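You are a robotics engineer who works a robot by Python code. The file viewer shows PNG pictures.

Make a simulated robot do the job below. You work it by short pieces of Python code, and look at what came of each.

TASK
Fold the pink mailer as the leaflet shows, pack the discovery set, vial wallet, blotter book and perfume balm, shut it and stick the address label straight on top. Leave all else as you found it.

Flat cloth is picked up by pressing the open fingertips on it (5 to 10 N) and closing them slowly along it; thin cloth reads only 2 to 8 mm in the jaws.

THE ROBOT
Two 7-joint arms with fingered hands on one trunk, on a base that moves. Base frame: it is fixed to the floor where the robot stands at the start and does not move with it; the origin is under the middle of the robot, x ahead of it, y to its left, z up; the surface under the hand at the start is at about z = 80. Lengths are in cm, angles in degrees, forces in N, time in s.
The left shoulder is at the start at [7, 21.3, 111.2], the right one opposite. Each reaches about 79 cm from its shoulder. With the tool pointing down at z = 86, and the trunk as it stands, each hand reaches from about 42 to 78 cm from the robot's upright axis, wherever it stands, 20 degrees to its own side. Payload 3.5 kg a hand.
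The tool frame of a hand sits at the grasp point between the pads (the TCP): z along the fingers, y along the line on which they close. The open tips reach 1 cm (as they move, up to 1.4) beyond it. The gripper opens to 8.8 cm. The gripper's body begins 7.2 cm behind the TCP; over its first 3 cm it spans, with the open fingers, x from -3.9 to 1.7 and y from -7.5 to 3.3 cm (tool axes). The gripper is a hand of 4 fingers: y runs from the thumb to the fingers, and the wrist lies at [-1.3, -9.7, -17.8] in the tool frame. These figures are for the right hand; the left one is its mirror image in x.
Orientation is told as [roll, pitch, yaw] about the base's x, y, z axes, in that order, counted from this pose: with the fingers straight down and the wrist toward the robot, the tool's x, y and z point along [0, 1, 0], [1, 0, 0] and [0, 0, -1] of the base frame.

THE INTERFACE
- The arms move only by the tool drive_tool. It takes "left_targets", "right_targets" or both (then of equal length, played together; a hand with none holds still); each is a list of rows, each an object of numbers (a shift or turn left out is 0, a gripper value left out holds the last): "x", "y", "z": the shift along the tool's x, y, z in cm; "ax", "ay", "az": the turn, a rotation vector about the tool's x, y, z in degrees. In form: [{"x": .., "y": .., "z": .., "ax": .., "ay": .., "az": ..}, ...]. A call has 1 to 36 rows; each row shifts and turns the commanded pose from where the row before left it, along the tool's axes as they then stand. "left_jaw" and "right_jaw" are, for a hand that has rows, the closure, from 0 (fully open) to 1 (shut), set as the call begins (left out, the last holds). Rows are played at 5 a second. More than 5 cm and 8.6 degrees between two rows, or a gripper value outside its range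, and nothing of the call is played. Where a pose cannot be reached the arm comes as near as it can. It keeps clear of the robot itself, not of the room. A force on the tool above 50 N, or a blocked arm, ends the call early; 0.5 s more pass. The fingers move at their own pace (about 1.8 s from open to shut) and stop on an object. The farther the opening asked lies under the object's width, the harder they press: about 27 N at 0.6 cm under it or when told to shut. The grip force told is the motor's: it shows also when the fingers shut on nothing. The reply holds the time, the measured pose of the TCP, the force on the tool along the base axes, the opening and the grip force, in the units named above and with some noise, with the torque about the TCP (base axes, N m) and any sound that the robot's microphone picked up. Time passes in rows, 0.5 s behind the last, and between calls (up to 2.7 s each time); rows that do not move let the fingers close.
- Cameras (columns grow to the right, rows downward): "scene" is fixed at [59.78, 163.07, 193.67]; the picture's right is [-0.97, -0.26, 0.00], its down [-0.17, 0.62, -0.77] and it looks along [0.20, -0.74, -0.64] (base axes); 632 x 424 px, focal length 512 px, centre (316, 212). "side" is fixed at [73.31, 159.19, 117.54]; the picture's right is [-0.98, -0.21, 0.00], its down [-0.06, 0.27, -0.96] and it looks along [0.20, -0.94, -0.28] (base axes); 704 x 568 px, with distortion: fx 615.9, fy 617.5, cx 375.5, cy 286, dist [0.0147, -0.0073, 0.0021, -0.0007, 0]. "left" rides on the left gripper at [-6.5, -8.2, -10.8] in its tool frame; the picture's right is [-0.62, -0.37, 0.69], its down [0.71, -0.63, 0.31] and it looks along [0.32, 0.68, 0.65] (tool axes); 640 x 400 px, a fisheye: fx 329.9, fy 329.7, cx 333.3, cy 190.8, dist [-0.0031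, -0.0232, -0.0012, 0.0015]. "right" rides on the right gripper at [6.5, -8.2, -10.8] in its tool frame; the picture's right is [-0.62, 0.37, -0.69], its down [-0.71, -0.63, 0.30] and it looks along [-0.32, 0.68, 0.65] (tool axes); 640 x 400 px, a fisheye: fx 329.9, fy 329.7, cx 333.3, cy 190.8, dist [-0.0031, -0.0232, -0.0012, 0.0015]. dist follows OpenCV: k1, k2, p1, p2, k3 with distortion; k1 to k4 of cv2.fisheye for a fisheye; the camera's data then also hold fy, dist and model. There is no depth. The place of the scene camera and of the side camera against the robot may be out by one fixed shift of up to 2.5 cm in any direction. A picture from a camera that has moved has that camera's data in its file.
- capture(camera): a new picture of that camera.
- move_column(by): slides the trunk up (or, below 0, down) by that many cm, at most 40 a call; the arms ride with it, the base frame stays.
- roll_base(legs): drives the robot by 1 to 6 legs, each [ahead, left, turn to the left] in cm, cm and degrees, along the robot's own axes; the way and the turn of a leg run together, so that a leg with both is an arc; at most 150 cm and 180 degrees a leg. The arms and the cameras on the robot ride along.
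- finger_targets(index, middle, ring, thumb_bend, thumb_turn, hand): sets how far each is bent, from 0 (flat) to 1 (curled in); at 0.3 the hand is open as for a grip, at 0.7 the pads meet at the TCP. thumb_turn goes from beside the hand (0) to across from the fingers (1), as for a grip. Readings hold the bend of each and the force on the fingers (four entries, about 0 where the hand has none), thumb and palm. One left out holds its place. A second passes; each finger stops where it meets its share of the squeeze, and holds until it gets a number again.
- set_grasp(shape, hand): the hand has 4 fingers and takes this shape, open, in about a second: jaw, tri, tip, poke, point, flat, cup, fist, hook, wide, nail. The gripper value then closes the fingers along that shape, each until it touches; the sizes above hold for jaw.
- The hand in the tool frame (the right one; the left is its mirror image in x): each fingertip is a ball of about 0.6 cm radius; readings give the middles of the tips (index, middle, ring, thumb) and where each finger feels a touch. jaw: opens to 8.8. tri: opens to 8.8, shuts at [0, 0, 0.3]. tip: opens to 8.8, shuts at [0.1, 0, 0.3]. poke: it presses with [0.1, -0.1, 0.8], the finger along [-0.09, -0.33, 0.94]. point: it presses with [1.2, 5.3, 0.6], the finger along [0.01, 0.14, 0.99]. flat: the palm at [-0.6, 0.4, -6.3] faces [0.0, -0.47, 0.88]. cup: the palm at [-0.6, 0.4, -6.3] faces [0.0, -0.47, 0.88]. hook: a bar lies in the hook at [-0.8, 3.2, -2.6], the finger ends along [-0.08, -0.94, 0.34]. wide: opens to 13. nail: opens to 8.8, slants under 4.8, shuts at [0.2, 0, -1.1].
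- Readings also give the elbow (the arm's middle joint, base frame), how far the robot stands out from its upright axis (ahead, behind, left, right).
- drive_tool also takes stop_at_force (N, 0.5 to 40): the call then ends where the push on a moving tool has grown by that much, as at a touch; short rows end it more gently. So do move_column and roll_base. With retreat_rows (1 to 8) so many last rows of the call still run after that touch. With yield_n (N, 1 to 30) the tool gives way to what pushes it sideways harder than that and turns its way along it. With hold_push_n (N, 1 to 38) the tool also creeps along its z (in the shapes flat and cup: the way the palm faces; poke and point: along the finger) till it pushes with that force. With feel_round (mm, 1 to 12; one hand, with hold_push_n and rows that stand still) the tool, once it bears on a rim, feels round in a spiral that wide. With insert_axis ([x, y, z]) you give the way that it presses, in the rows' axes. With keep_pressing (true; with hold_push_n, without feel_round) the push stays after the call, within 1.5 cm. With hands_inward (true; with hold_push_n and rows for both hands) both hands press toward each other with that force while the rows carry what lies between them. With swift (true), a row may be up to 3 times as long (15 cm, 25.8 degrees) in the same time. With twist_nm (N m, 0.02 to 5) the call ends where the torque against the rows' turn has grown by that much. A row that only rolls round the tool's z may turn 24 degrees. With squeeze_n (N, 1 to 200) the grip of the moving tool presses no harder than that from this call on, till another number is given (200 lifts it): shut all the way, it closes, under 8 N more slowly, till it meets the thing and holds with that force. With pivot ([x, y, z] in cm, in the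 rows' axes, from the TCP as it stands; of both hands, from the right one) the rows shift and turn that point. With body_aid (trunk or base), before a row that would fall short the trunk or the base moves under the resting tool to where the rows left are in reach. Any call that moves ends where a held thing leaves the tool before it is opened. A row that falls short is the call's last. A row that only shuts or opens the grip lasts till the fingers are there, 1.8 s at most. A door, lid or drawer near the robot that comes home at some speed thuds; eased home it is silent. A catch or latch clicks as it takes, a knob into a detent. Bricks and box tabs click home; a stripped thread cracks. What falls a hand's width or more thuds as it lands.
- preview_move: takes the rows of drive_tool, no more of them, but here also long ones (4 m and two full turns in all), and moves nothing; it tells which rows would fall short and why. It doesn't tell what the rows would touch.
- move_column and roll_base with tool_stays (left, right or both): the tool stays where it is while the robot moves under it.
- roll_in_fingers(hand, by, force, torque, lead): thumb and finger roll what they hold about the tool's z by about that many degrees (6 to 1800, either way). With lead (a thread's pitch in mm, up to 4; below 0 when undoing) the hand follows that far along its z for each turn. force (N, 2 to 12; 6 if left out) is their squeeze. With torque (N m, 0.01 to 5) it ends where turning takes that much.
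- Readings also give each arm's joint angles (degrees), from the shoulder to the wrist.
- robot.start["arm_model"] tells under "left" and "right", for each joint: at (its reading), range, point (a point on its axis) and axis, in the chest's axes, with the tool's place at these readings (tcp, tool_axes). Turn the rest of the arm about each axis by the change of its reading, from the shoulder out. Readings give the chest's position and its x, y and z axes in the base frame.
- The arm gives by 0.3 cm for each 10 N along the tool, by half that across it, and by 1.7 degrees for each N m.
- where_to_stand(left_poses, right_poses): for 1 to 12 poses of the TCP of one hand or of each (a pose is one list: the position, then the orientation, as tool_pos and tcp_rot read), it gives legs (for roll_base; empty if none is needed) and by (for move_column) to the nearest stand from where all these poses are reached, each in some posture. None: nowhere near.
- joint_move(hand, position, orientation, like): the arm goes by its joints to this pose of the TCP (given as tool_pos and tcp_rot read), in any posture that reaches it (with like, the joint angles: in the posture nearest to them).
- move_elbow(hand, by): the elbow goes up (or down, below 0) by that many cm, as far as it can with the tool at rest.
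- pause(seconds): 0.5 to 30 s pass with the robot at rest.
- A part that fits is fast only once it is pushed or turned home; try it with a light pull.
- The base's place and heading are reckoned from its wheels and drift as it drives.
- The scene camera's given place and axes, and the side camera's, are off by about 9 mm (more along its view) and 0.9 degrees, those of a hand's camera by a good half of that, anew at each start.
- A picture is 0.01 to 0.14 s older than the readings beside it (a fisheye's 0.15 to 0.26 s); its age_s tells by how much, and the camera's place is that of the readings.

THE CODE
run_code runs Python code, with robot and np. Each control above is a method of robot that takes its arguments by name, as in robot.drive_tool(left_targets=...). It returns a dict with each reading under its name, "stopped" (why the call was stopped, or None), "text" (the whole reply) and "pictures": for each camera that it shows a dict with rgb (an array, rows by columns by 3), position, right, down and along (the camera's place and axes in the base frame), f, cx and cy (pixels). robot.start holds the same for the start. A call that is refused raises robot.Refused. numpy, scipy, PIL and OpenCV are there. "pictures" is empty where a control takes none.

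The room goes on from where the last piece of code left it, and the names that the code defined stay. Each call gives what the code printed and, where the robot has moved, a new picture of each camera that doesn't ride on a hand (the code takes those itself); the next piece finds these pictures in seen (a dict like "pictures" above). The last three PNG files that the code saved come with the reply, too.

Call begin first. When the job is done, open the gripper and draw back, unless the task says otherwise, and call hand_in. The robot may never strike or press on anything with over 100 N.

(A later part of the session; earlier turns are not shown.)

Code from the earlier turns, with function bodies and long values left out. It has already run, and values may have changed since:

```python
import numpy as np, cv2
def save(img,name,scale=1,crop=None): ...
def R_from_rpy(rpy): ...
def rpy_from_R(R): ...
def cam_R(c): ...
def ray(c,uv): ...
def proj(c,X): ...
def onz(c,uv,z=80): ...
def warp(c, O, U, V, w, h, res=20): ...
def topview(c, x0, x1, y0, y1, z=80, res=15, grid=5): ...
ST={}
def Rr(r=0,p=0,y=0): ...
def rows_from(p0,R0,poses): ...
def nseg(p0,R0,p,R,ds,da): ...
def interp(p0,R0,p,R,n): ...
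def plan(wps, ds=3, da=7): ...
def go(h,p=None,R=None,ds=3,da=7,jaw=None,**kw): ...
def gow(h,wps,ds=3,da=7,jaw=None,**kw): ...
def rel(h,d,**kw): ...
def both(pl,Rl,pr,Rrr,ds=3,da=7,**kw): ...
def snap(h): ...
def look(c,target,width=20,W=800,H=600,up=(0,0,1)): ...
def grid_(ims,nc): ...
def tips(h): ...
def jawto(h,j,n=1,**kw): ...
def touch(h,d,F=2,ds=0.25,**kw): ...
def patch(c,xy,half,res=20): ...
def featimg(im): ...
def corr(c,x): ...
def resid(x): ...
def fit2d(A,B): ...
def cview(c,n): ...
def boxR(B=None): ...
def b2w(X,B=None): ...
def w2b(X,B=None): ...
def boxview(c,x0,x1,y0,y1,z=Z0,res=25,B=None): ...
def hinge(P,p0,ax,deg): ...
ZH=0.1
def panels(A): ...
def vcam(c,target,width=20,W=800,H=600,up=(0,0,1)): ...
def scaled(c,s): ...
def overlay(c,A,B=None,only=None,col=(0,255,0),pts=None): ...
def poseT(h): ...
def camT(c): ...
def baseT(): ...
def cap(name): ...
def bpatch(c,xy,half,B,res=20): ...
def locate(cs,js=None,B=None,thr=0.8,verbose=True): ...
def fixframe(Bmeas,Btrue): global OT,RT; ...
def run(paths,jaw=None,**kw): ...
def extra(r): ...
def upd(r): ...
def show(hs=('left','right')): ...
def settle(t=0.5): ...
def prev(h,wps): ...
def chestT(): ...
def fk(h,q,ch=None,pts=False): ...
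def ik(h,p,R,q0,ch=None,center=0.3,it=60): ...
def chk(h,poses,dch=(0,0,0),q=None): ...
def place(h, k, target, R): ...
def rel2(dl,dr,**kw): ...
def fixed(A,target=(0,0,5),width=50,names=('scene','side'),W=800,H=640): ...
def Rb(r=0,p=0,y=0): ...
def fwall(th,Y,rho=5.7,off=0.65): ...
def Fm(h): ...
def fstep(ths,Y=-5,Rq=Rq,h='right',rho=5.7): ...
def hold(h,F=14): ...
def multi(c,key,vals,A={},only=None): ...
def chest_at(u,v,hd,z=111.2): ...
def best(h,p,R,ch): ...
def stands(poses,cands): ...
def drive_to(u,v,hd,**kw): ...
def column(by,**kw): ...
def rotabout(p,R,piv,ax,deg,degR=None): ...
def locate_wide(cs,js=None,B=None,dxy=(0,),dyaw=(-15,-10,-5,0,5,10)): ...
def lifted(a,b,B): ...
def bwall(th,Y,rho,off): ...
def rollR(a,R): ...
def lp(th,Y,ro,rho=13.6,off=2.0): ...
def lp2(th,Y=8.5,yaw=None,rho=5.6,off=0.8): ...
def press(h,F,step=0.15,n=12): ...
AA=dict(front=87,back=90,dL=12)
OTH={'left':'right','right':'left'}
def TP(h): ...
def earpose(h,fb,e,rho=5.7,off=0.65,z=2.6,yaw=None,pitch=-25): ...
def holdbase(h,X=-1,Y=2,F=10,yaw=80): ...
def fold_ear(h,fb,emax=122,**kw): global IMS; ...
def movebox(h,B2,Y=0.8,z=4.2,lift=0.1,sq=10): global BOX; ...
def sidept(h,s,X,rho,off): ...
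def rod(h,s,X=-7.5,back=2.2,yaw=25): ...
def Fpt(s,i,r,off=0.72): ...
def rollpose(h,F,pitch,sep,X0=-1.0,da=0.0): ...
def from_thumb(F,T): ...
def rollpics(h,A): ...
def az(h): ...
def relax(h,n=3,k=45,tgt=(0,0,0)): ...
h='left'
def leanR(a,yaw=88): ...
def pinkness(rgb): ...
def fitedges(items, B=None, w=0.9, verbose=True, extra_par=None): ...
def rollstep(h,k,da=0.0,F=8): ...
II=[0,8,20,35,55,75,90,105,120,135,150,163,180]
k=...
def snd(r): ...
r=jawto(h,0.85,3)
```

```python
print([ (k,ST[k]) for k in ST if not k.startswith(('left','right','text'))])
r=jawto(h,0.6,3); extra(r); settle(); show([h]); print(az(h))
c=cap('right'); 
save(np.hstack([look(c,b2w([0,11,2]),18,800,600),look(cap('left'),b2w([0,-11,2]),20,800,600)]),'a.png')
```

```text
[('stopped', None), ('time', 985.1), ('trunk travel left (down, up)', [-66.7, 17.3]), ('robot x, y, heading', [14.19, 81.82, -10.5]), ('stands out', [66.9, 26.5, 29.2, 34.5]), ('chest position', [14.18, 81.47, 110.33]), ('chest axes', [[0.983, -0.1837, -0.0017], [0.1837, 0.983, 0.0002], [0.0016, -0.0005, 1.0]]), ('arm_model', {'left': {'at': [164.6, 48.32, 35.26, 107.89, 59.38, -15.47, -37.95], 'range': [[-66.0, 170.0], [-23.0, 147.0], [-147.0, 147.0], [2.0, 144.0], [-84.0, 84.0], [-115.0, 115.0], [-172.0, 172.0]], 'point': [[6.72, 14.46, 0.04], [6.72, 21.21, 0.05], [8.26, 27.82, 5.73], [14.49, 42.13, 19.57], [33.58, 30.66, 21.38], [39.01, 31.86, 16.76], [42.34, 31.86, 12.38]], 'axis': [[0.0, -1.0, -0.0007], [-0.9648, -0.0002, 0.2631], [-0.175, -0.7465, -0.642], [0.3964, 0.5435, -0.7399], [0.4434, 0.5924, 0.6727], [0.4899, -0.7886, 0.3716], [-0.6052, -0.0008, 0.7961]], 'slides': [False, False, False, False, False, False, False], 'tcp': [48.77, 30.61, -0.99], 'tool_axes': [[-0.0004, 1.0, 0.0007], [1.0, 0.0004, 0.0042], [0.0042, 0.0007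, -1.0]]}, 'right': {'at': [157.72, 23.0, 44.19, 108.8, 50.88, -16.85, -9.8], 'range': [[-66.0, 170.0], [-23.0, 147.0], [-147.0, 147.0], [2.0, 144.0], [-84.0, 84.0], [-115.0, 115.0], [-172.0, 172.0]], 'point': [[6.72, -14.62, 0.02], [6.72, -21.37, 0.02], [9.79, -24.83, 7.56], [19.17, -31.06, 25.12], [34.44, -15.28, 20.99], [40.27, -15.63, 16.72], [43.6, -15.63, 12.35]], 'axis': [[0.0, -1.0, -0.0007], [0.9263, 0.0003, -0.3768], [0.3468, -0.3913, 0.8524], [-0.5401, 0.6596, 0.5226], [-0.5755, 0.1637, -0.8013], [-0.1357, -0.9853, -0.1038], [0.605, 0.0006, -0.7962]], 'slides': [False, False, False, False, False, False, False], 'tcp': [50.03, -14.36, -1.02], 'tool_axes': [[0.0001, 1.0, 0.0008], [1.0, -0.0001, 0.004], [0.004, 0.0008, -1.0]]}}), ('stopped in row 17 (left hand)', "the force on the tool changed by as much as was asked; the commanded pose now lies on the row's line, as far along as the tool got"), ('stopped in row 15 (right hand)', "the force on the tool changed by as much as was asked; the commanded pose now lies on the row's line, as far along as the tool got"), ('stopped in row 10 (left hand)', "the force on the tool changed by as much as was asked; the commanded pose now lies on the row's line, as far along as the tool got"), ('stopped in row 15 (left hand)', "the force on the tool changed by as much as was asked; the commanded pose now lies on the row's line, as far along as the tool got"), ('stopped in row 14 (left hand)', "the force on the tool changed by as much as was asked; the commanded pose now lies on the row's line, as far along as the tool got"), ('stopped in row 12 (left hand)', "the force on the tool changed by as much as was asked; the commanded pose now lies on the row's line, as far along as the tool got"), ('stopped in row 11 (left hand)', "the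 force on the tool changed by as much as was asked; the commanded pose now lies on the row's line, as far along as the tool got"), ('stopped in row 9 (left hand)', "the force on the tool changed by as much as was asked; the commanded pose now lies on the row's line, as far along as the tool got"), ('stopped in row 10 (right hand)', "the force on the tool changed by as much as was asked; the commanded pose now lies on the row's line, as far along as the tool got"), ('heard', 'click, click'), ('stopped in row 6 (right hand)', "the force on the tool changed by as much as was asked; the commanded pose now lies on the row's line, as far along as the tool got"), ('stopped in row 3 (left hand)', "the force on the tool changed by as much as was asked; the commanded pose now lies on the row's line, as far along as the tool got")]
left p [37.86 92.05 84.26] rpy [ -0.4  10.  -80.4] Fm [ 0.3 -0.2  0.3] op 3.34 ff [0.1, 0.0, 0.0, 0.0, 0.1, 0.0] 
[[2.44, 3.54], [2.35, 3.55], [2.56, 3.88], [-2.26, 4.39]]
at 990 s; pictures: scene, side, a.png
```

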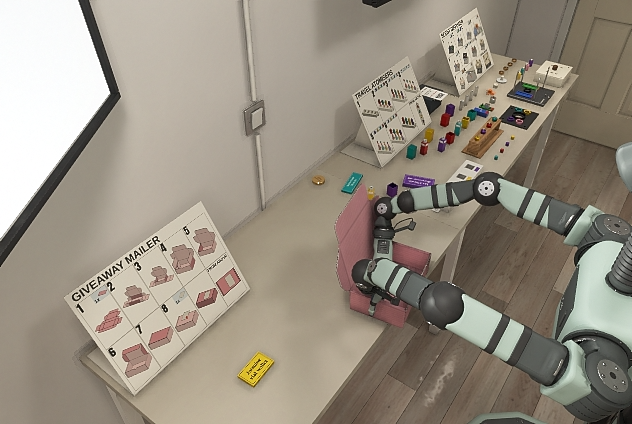

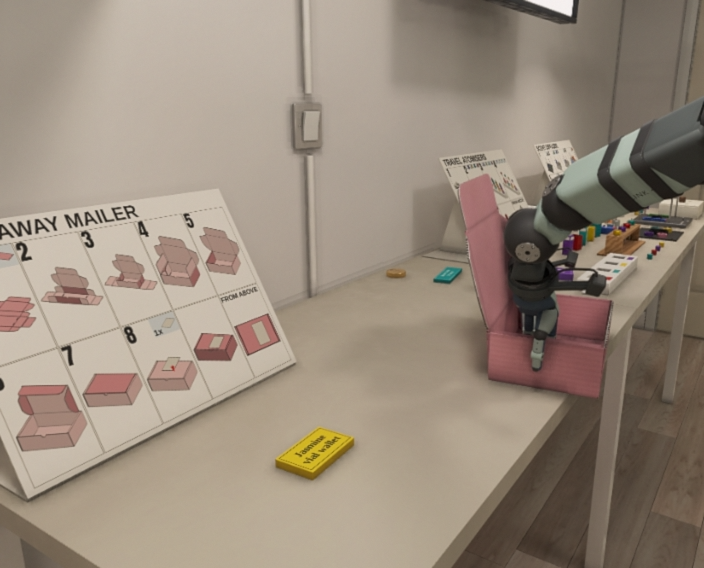

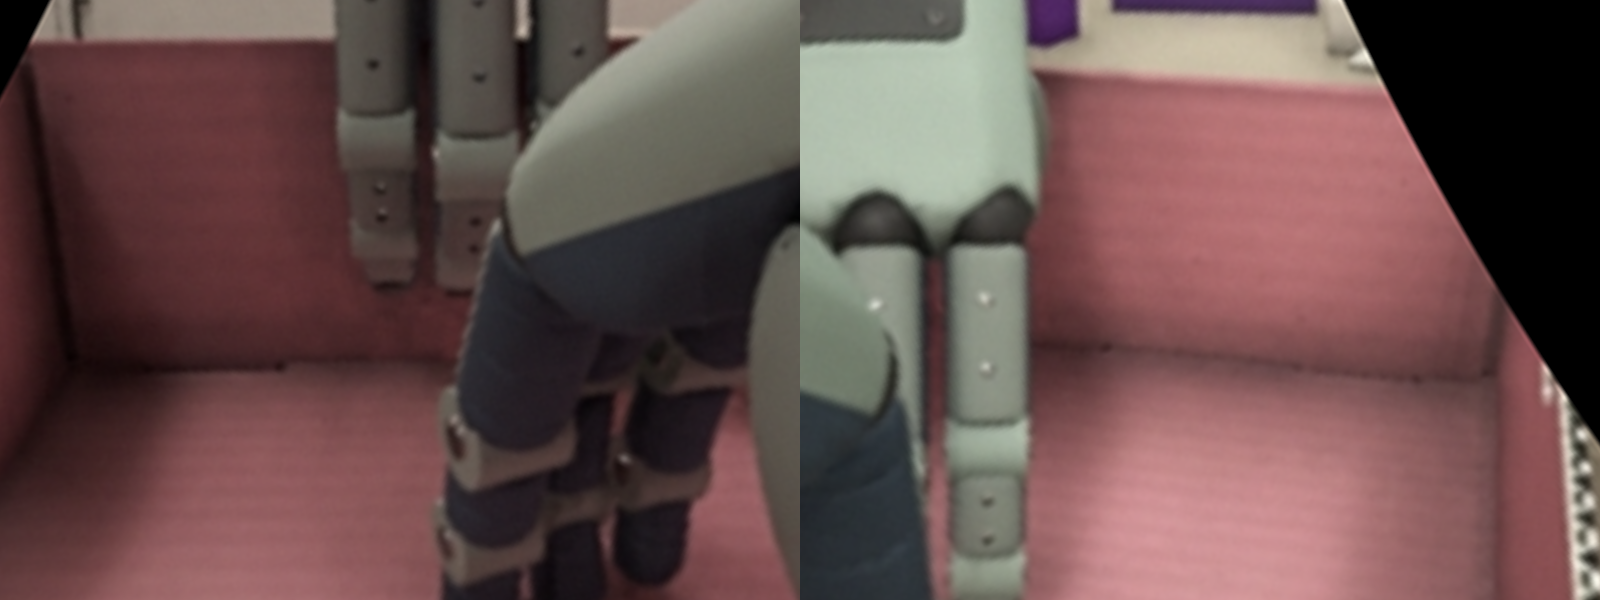

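```python
ST.pop('heard',None)
r=jawto(h,0.5,2); extra(r)
r=rel(h,[0,0,10],ds=1.5); settle(); show()
c=cap('right'); A={**AA,'sL':90,'iL':180}
save(np.vstack([look(c,b2w([0,11,2]),18,1400,600),overlay(vcam(c,b2w([0,11,2]),18,1400,600),A)]),'a.png')
print(ST.get('heard'))
```

```text
left p [37.88 91.99 94.17] rpy [ -0.3  10.1 -80.4] Fm [ 0.4  0.2 -0.2] op 4.27 ff [0.1, 0.0, 0.0, 0.0, 0.0, 0.1] 
right p [43.29 77.85 81.2 ] rpy [ -0.5  -1.7 119.3] Fm [ 0.7 -1.2 16.1] op 7.53 ff [0.0, 6.8, 0.0, 0.0, 8.8, 0.1] [None, [-0.77, 5.26, 1.01], None, [0.45, -5.1, 0.75]]
None
at 996 s; pictures: scene, side, a.png
```

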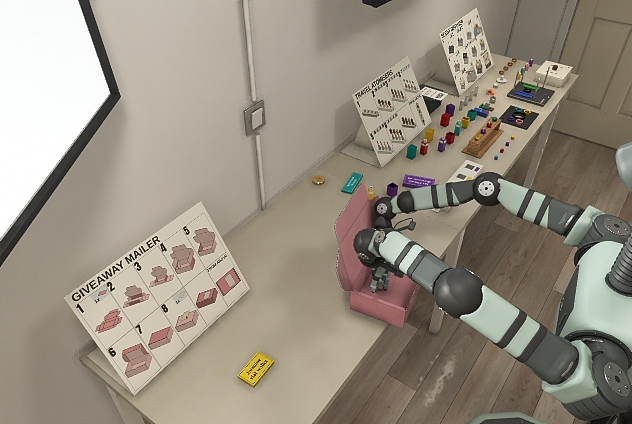

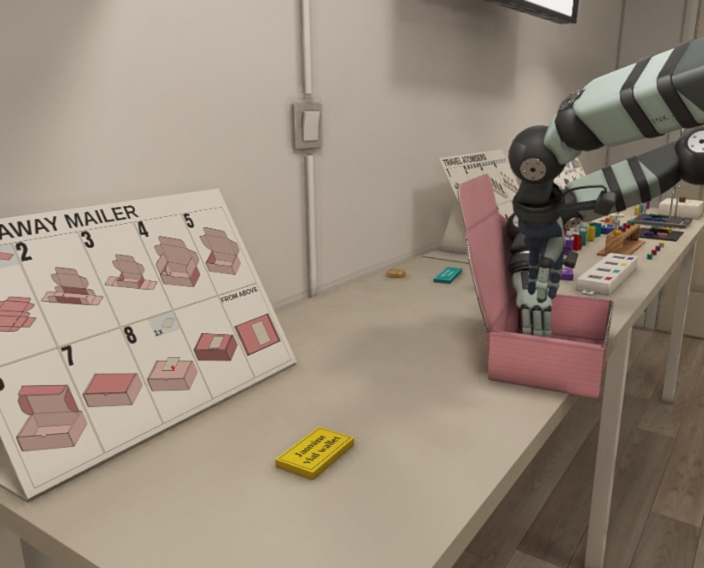

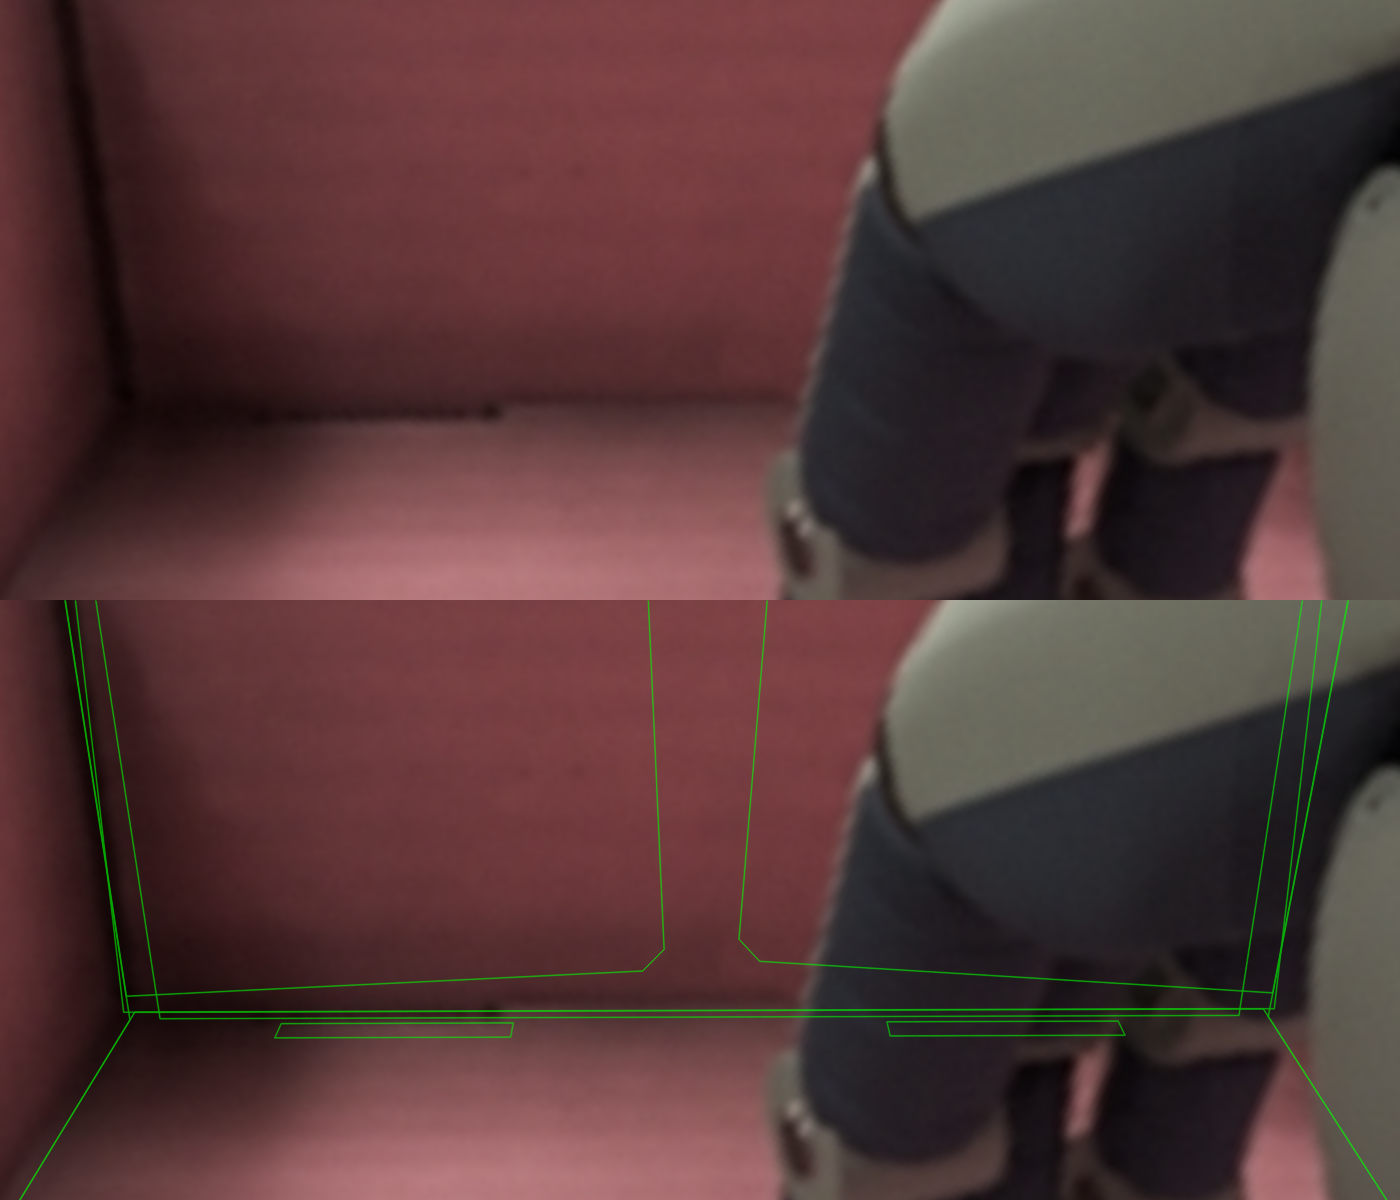

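```python
_upd0=upd
HEARD=[]
def upd(r):
    _upd0(r)
    if r.get('heard'): HEARD.append((r.get('time'),r['heard'])); print('  HEARD',r.get('time'),r['heard'])
    return r
p0,R0=poseT(h)
R=Rb(0,4,-90); p=b2w([-0.5,11.45,2.8])
gow(h,[(p+[0,0,8],R)],jaw=0.55); gow(h,[(p,R)],ds=1,stop_at_force=3); settle(); show([h])
r=jawto(h,1.0,4); settle(); show([h]); print(az(h))
c1=cap('right')
relax(h,2)
r=jawto(h,0.85,3); settle(); show([h])
r=jawto(h,0.55,3); settle(); show([h])
c2=cap('right')
save(np.vstack([look(c1,b2w([0,11,2]),18,1400,500),look(c2,b2w([0,11,2]),18,1400,500)]),'a.png')
```

```text
left p [37.07 91.77 82.89] rpy [ -0.    4.2 -80.3] Fm [ 0.3  0.1 -0. ] op 3.91 ff [0.0, 0.0, 0.0, 0.0, 0.0, 0.0] 
left p [37.1  91.72 82.86] rpy [  0.1   3.9 -80.6] Fm [ 1.8 -2.3 -0.5] op 0.16 ff [14.2, 9.4, 5.3, 0.0, 26.4, 0.1] [[-0.42, 0.43, 0.3], [0.77, 0.43, 0.3], [2.3, 0.48, 0.2], [-0.03, -0.54, 0.18]]
[[1.02, 2.52], [1.08, 2.53], [1.13, 2.65], [-0.57, 2.62]]
left p [37.05 91.76 82.9 ] rpy [  0.1   4.  -80.5] Fm [ 0.3 -1.   0.2] op 0.08 ff [14.2, 9.2, 4.6, 0.0, 27.0, 0.0] [[-0.57, 0.42, 0.4], [0.92, 0.41, 0.3], [2.19, 0.26, 0.14], [-0.15, -0.58, 0.22]]
left p [37.02 91.78 82.93] rpy [  0.1   4.  -80.5] Fm [-0.4 -0.2  0. ] op 1.5 ff [0.0, 0.0, 0.0, 0.0, 0.1, 0.1] 
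left p [37.02 91.78 82.93] rpy [  0.1   4.  -80.5] Fm [ 0.1  0.  -0. ] op 3.99 ff [0.0, 0.0, 0.1, 0.1, 0.0, 0.0]
at 1015 s; pictures: scene, side, a.png
```

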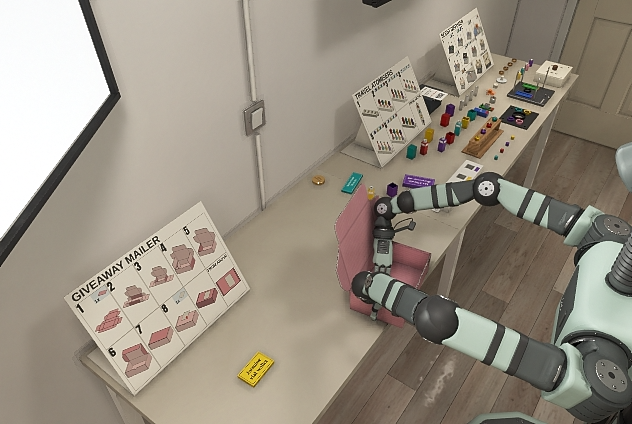

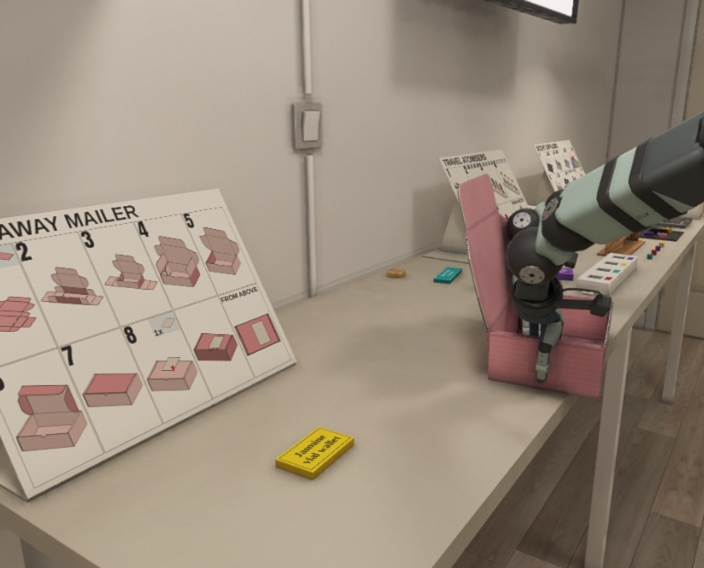

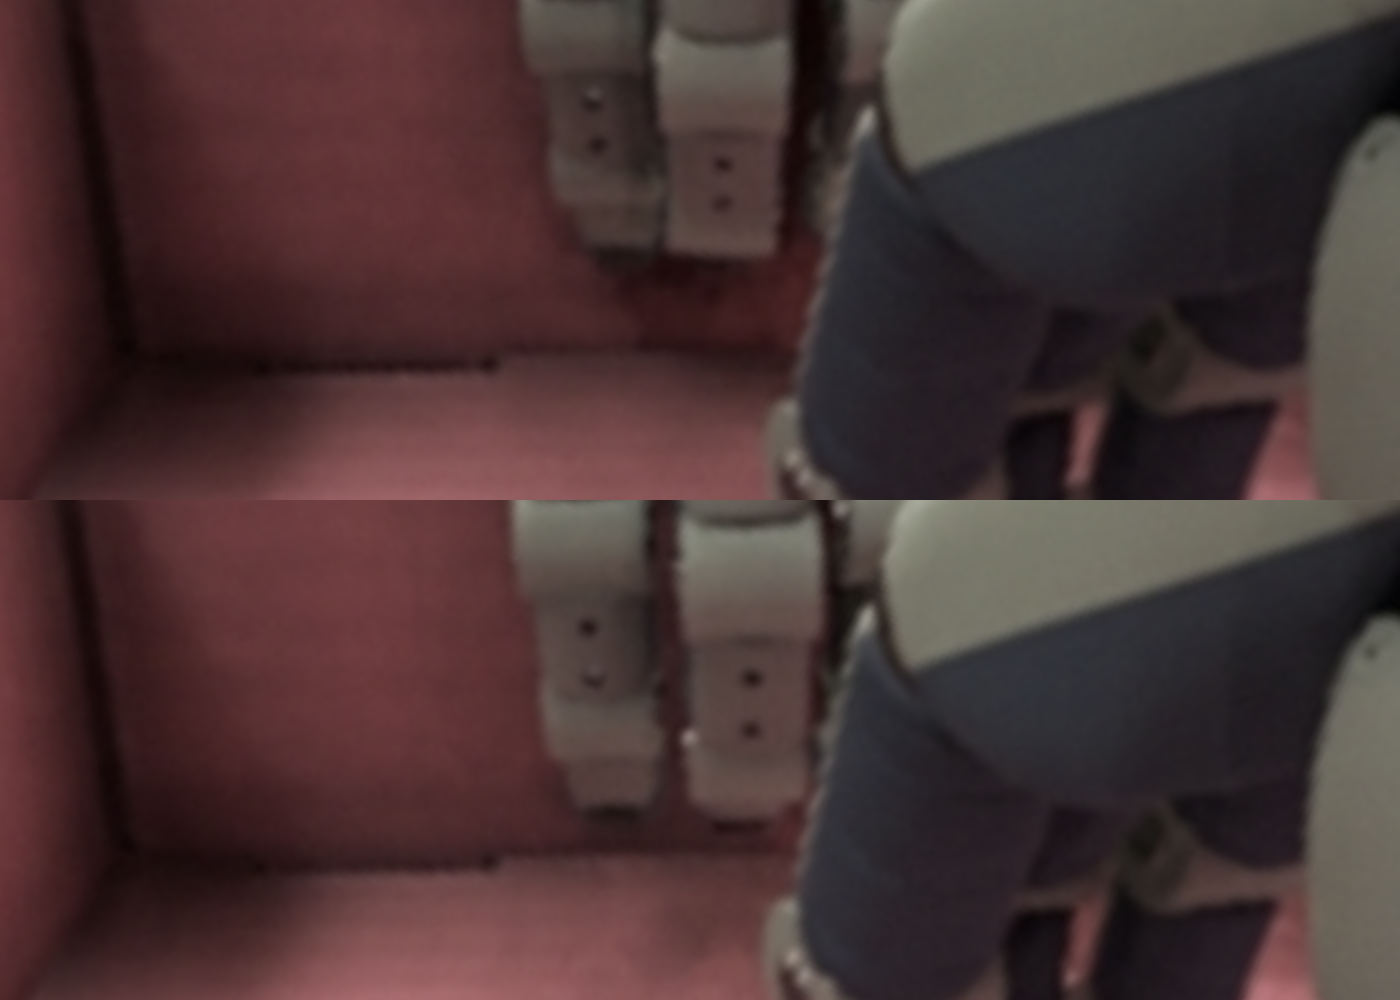

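```python
AA.update(sL=90,iL=180)
rel(h,[0,0,9],ds=2)
gow(h,[(b2w([-2,22,19]),Rb(0,-45,-80))]); settle(); show()
cL=cap('left'); cS=cap('side'); cC=cap('scene')
save(np.hstack([overlay(vcam(cL,b2w([4,6,13]),40,640,640),AA),overlay(vcam(cS,b2w([2,6,14]),36,560,640),AA),overlay(vcam(cC,b2w([2,0,13]),44,560,640),AA)]),'a.png')
```

```text
left p [ 33.75 101.86  98.92] rpy [ -0.3 -45.  -69.9] Fm [0.  0.1 0.1] op 3.99 ff [0.1, 0.0, 0.0, 0.0, 0.0, 0.0] 
right p [43.34 77.95 81.2 ] rpy [ -0.5  -1.4 119.1] Fm [ 1.3 -1.9 16.4] op 7.55 ff [0.0, 6.3, 0.0, 0.1, 10.1, 0.0] [None, [-0.72, 5.27, 0.93], None, [0.41, -5.23, 0.67]]
at 1022 s; pictures: scene, side, a.png
```

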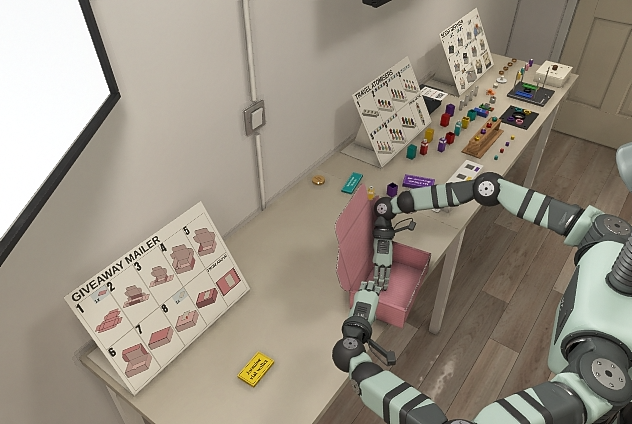

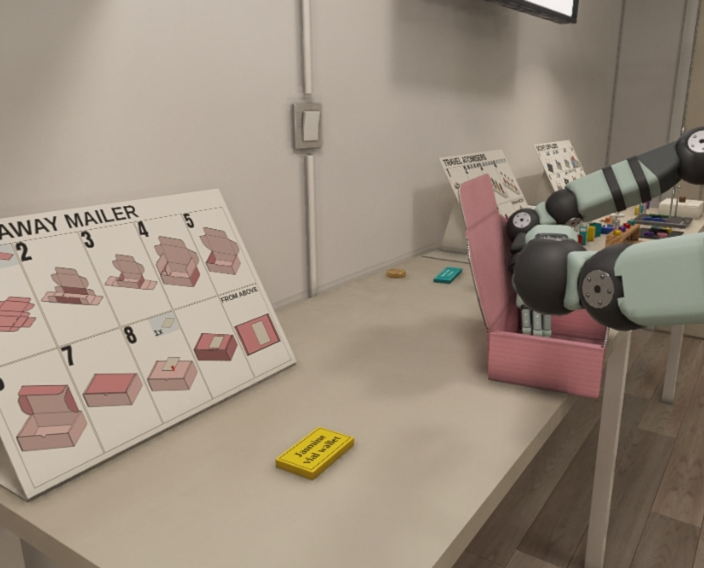

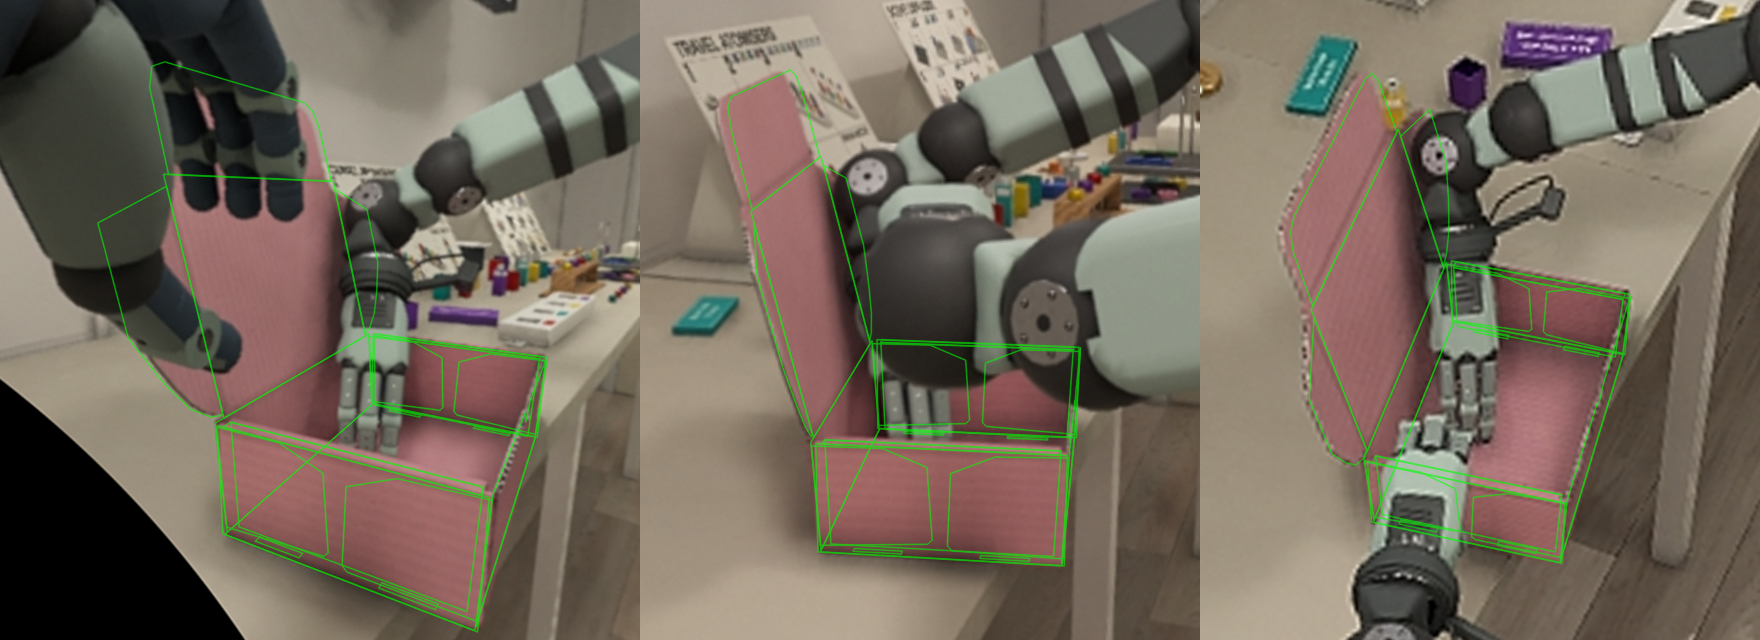

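```python
def lidframe(A=None):
    A=A or AA; b=np.radians(A['back']); ph=np.radians(A['back']+A['lid'])
    H=np.array([7.65+7.3*np.cos(b),0,ZH+7.3*np.sin(b)])
    return H,np.array([np.cos(ph),0,np.sin(ph)]),np.array([-np.sin(ph),0,np.cos(ph)])
def flappt(s,th,r,w,off,A=None):
    H,er,ni=lidframe(A); t=np.radians(th); Y=np.array([0,s,0.])
    return H+r*er+(10.7+w*np.cos(t))*Y+w*np.sin(t)*ni+off*(-np.cos(t)*ni+np.sin(t)*Y)
AA['lid']=-11
print(ZH,[flappt(1,t,9,5,0.75).round(1) for t in (0,11,45,90,100)])
press('right',21)
r=upd(robot.set_grasp(shape='point',hand='left')); print(ST['left_fingertips'])
Rf=Rb(0,-45,-85)
wps=[(place('left',TP('left'),b2w(q),Rf),Rf) for q in ([5,23,17],[11.5,22,16.5],flappt(1,-5,9,5,1.2))]
print(prev('left',wps+[(place('left',TP('left'),b2w(flappt(1,t,9,5,0.75)),Rf),Rf) for t in (30,60,95)]))
```

```text
0.1 [array([11.2, 15.7, 15.9]), array([10.3, 15.8, 16.1]), array([ 7.6, 14.8, 16.9]), array([ 5.7, 11.4, 17.4]), array([ 5.6, 10.6, 17.4])]
right p [43.33 77.97 81.2 ] rpy [ -0.6  -1.7 119.2] Fm [ 1.5 -2.9 21.1] op 7.54 ff [0.1, 9.6, 0.0, 0.0, 11.6, 0.0] [None, [-0.69, 5.28, 0.89], None, [0.35, -5.33, 0.62]]
[[-1.29, 5.46, -0.14], [0.75, -0.57, -4.35], [2.21, -0.75, -5.03], [-1.62, 2.81, -2.24]]
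PREV left hand would fall short: row 2, 3 (row 2: the arm is stretched; short by 4.0 cm and 0.0 degrees; another posture of the arm reaches the last pose; with body_aid the robot looks for a place from which the rows are in reach)
False
at 1028 s; pictures: scene, side
```

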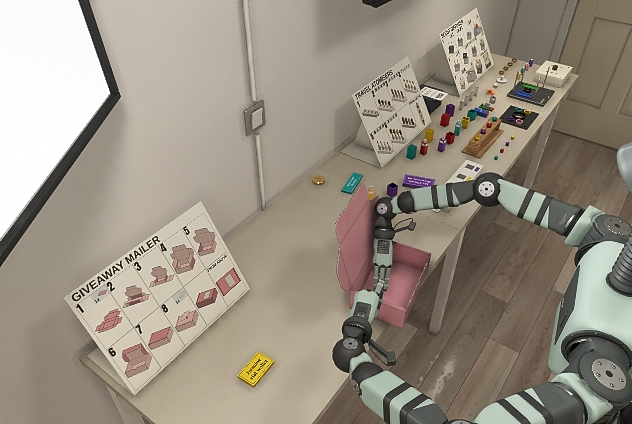

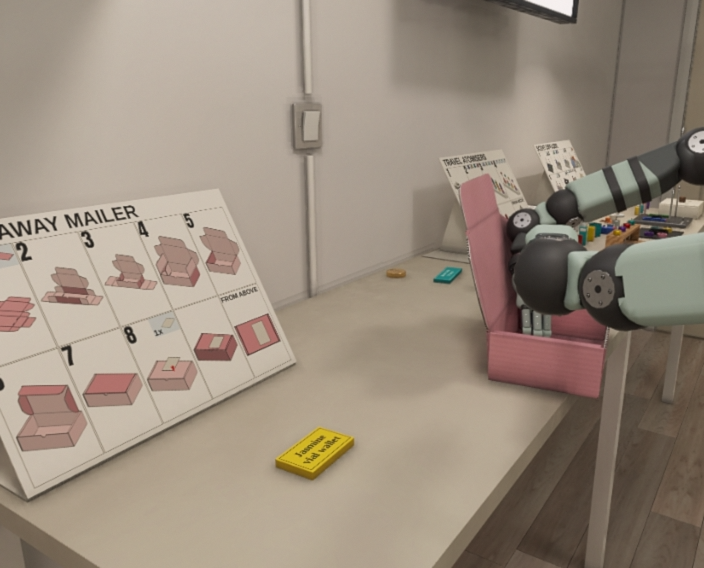

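```python
relax('right',4,tgt=(0,0,8))
r=upd(robot.roll_base(legs=[[9,0,0]],tool_stays='both')); extra(r); settle(); show(); print(baseT())
press('right',20)
print(prev('left',wps+[(place('left',TP('left'),b2w(flappt(1,t,9,5,0.75)),Rf),Rf) for t in (30,60,95)]))
cL=cap('left'); cS=cap('side'); cC=cap('scene')
save(np.hstack([overlay(vcam(cL,b2w([4,6,13]),40,640,640),AA),overlay(vcam(cS,b2w([2,6,14]),36,560,640),AA),overlay(vcam(cC,b2w([2,0,13]),44,560,640),AA)]),'a.png')
```

```text
right p [43.36 77.93 81.21] rpy [ -0.3  -1.6 119.2] Fm [0.6 0.1 9.6] op 7.52 ff [0.1, 3.3, 0.1, 0.1, 5.9, 0.1] [None, [-0.73, 5.27, 1.03], None, [0.41, -5.26, 0.74]]
left p [ 33.77 101.91  98.87] rpy [ -0.4 -44.9 -69.7] Fm [-0.   0.2  0. ] op 8.06 ff [0.1, 0.0, 0.0, 0.0, 0.0, 0.0] 
right p [43.34 77.84 81.22] rpy [ -0.6  -1.5 119.4] Fm [ 0.9 -0.   5.4] op 7.75 ff [0.0, 0.1, 0.0, 0.0, 3.0, 0.1] [None, None, None, [0.5, -5.12, 0.67]]
[-7.47 82.45 10.29]
right p [43.4  78.11 81.  ] rpy [ -0.8  -1.7 119.4] Fm [-2.2 -2.3 21.2] op 7.61 ff [0.0, 9.0, 0.0, 0.1, 12.2, 0.0] [None, [-0.69, 5.19, 1.06], None, [0.32, -5.34, 0.6]]
PREV every row is in reach
True
at 1043 s; pictures: scene, side, a.png
```

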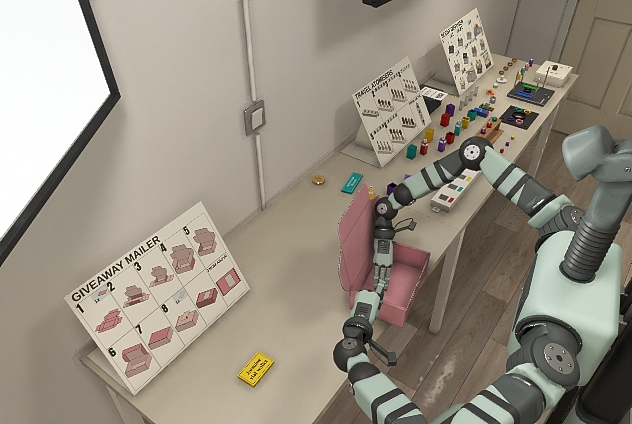

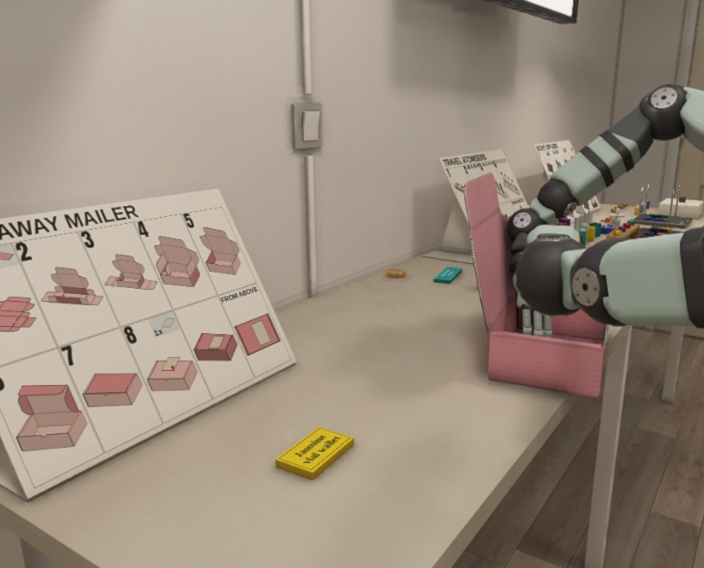

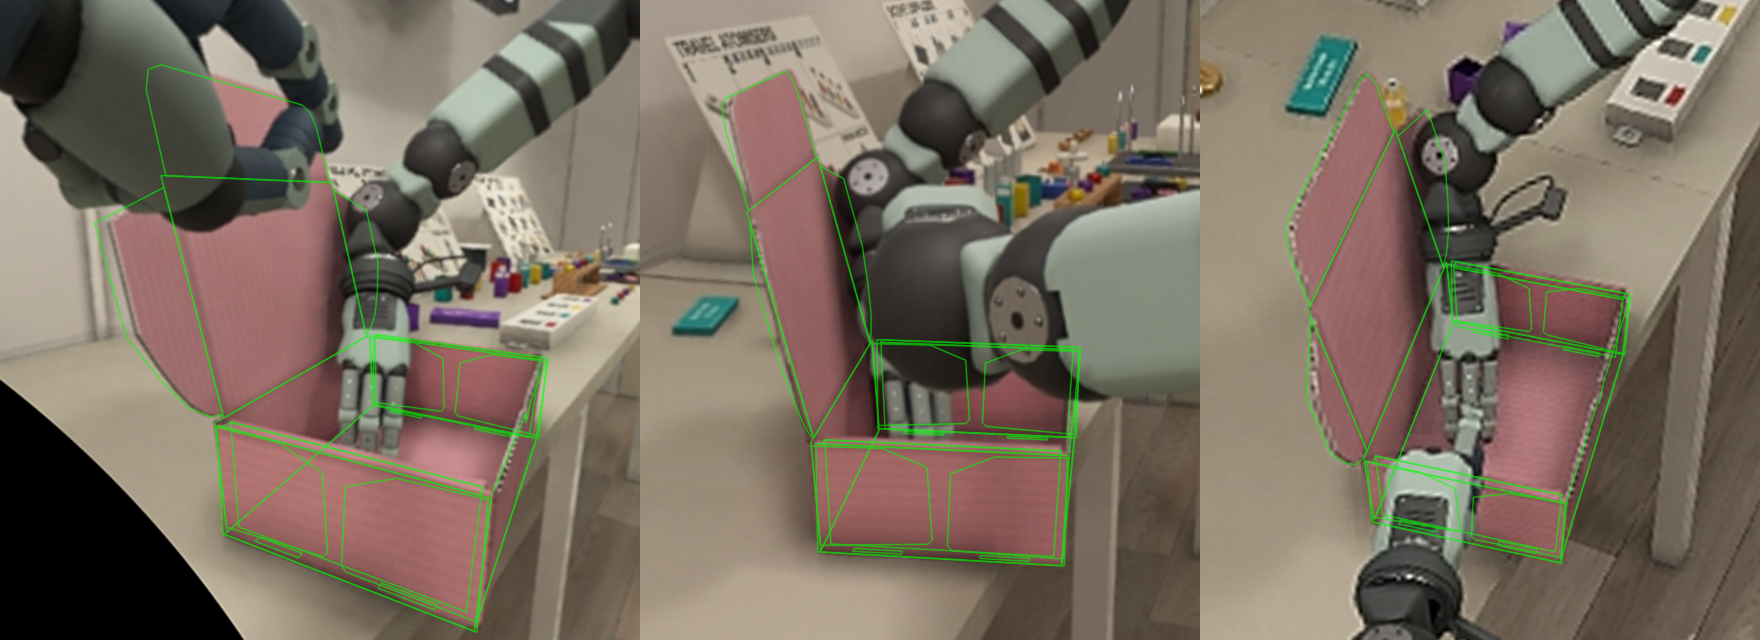

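```python
AA['lid']=-10
def tipgo(h,qs,R,ds=0.6,F=6,**kw):
    r=gow(h,[(place(h,TP(h),b2w(q),R),R) for q in qs],ds=ds,stop_at_force=F,**kw); settle(); show([h]); print('   tip',w2b(tips(h)[0]).round(2),'other F',Fm(OTH[h]).round(1)); return r
gow('left',wps[:2],ds=2); 
tipgo('left',[flappt(1,-5,9,5,1.2)],Rf,ds=1)
tipgo('left',[flappt(1,t,9,5,0.75) for t in (10,20,30,40,50)],Rf)
def pics3(A,hc='left',s=1):
    cL=cap(hc); cS=cap('side'); cC=cap('scene')
    return np.hstack([overlay(vcam(cL,b2w([4,6*s,13]),34,640,640),A),overlay(vcam(cS,b2w([2,6*s,14]),36,560,640),A),overlay(vcam(cC,b2w([2,0,13]),44,560,640),A)])
save(pics3({**AA,'dL':50}),'a.png')
```

```text
left p [ 48.9  101.64  91.89] rpy [ -0.2 -44.8 -75.4] Fm [-0.2 -0.5 -0.2] op 8.06 ff [0.0, 0.0, 0.0, 0.0, 0.0, 0.1] 
   tip [12.   15.33 15.68] other F [-2.1 -3.1 21.4]
  >> the right wrist leant on something, up to 4 N
left p [ 44.23 100.08  93.24] rpy [  0.2 -44.7 -75.2] Fm [ 1.9  1.6 -0.6] op 8.06 ff [2.6, 0.1, 0.0, 0.1, 0.0, 0.0] [[-1.59, 5.8, 0.33], None, None, None]
   tip [ 7.13 14.6  16.82] other F [-1.8 -2.1 21.6]
at 1056 s; pictures: scene, side, a.png
```

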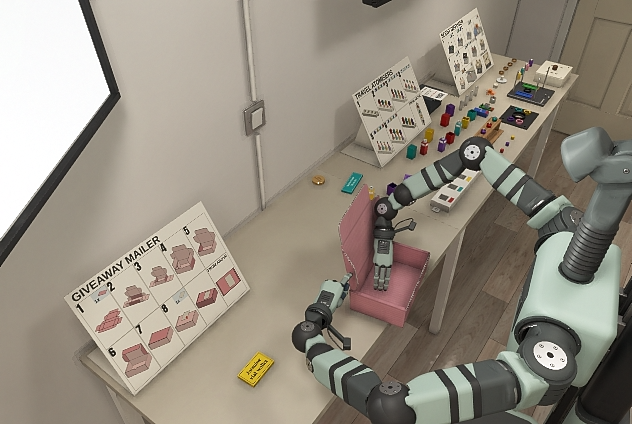

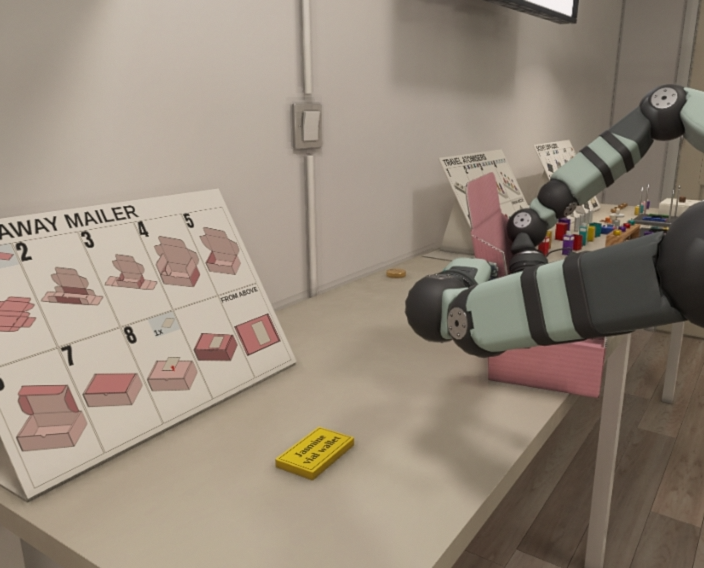

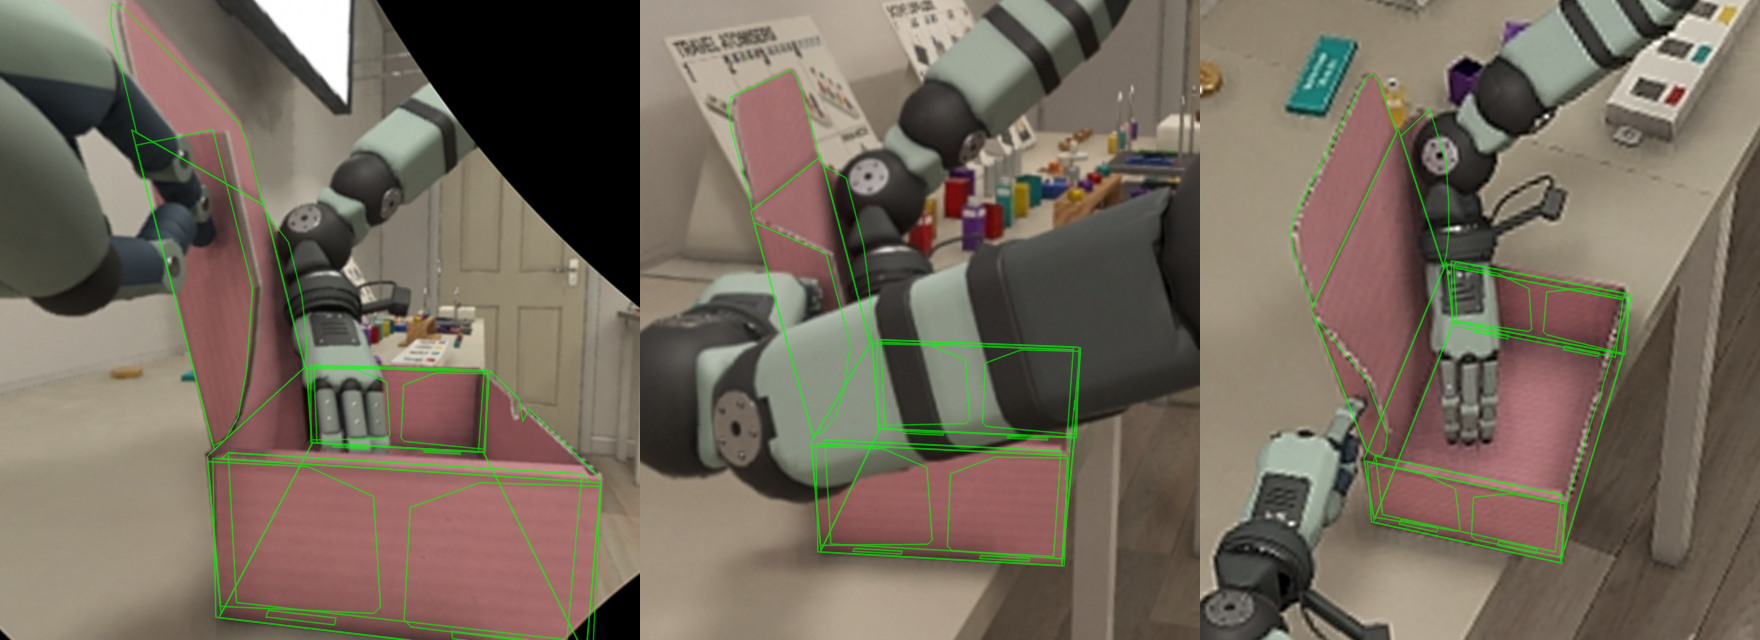

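```python
tipgo('left',[flappt(1,t,9,4.8,0.75) for t in (60,70,80,88,95)],Rf)
i1=pics3({**AA,'dL':95})
tipgo('left',[flappt(1,t,9,4.8,0.9) for t in (80,65,50)]+[flappt(1,50,9,4.8,0.9)+[0,5,0]],Rf,ds=1.2)
i2=pics3({**AA,'dL':62})
save(np.vstack([i1,i2]),'a.png')
```

```text
left p [43.33 96.22 93.6 ] rpy [  0.1 -45.3 -75.5] Fm [-0.   2.3  0. ] op 0.0 ff [1.8, 0.1, 0.0, 0.0, 0.0, 0.1] [[-0.85, 5.89, 0.52], None, None, None]
   tip [ 5.48 10.91 17.39] other F [-1.5 -2.5 21.6]
left p [ 43.74 104.84  93.33] rpy [ -0.1 -44.9 -75.4] Fm [-0.5 -0.1  0.2] op 0.0 ff [0.1, 0.1, 0.1, 0.0, 0.0, 0.0] 
   tip [ 7.55 19.33 17.07] other F [-1.5 -1.9 20.2]
at 1068 s; pictures: scene, side, a.png
```

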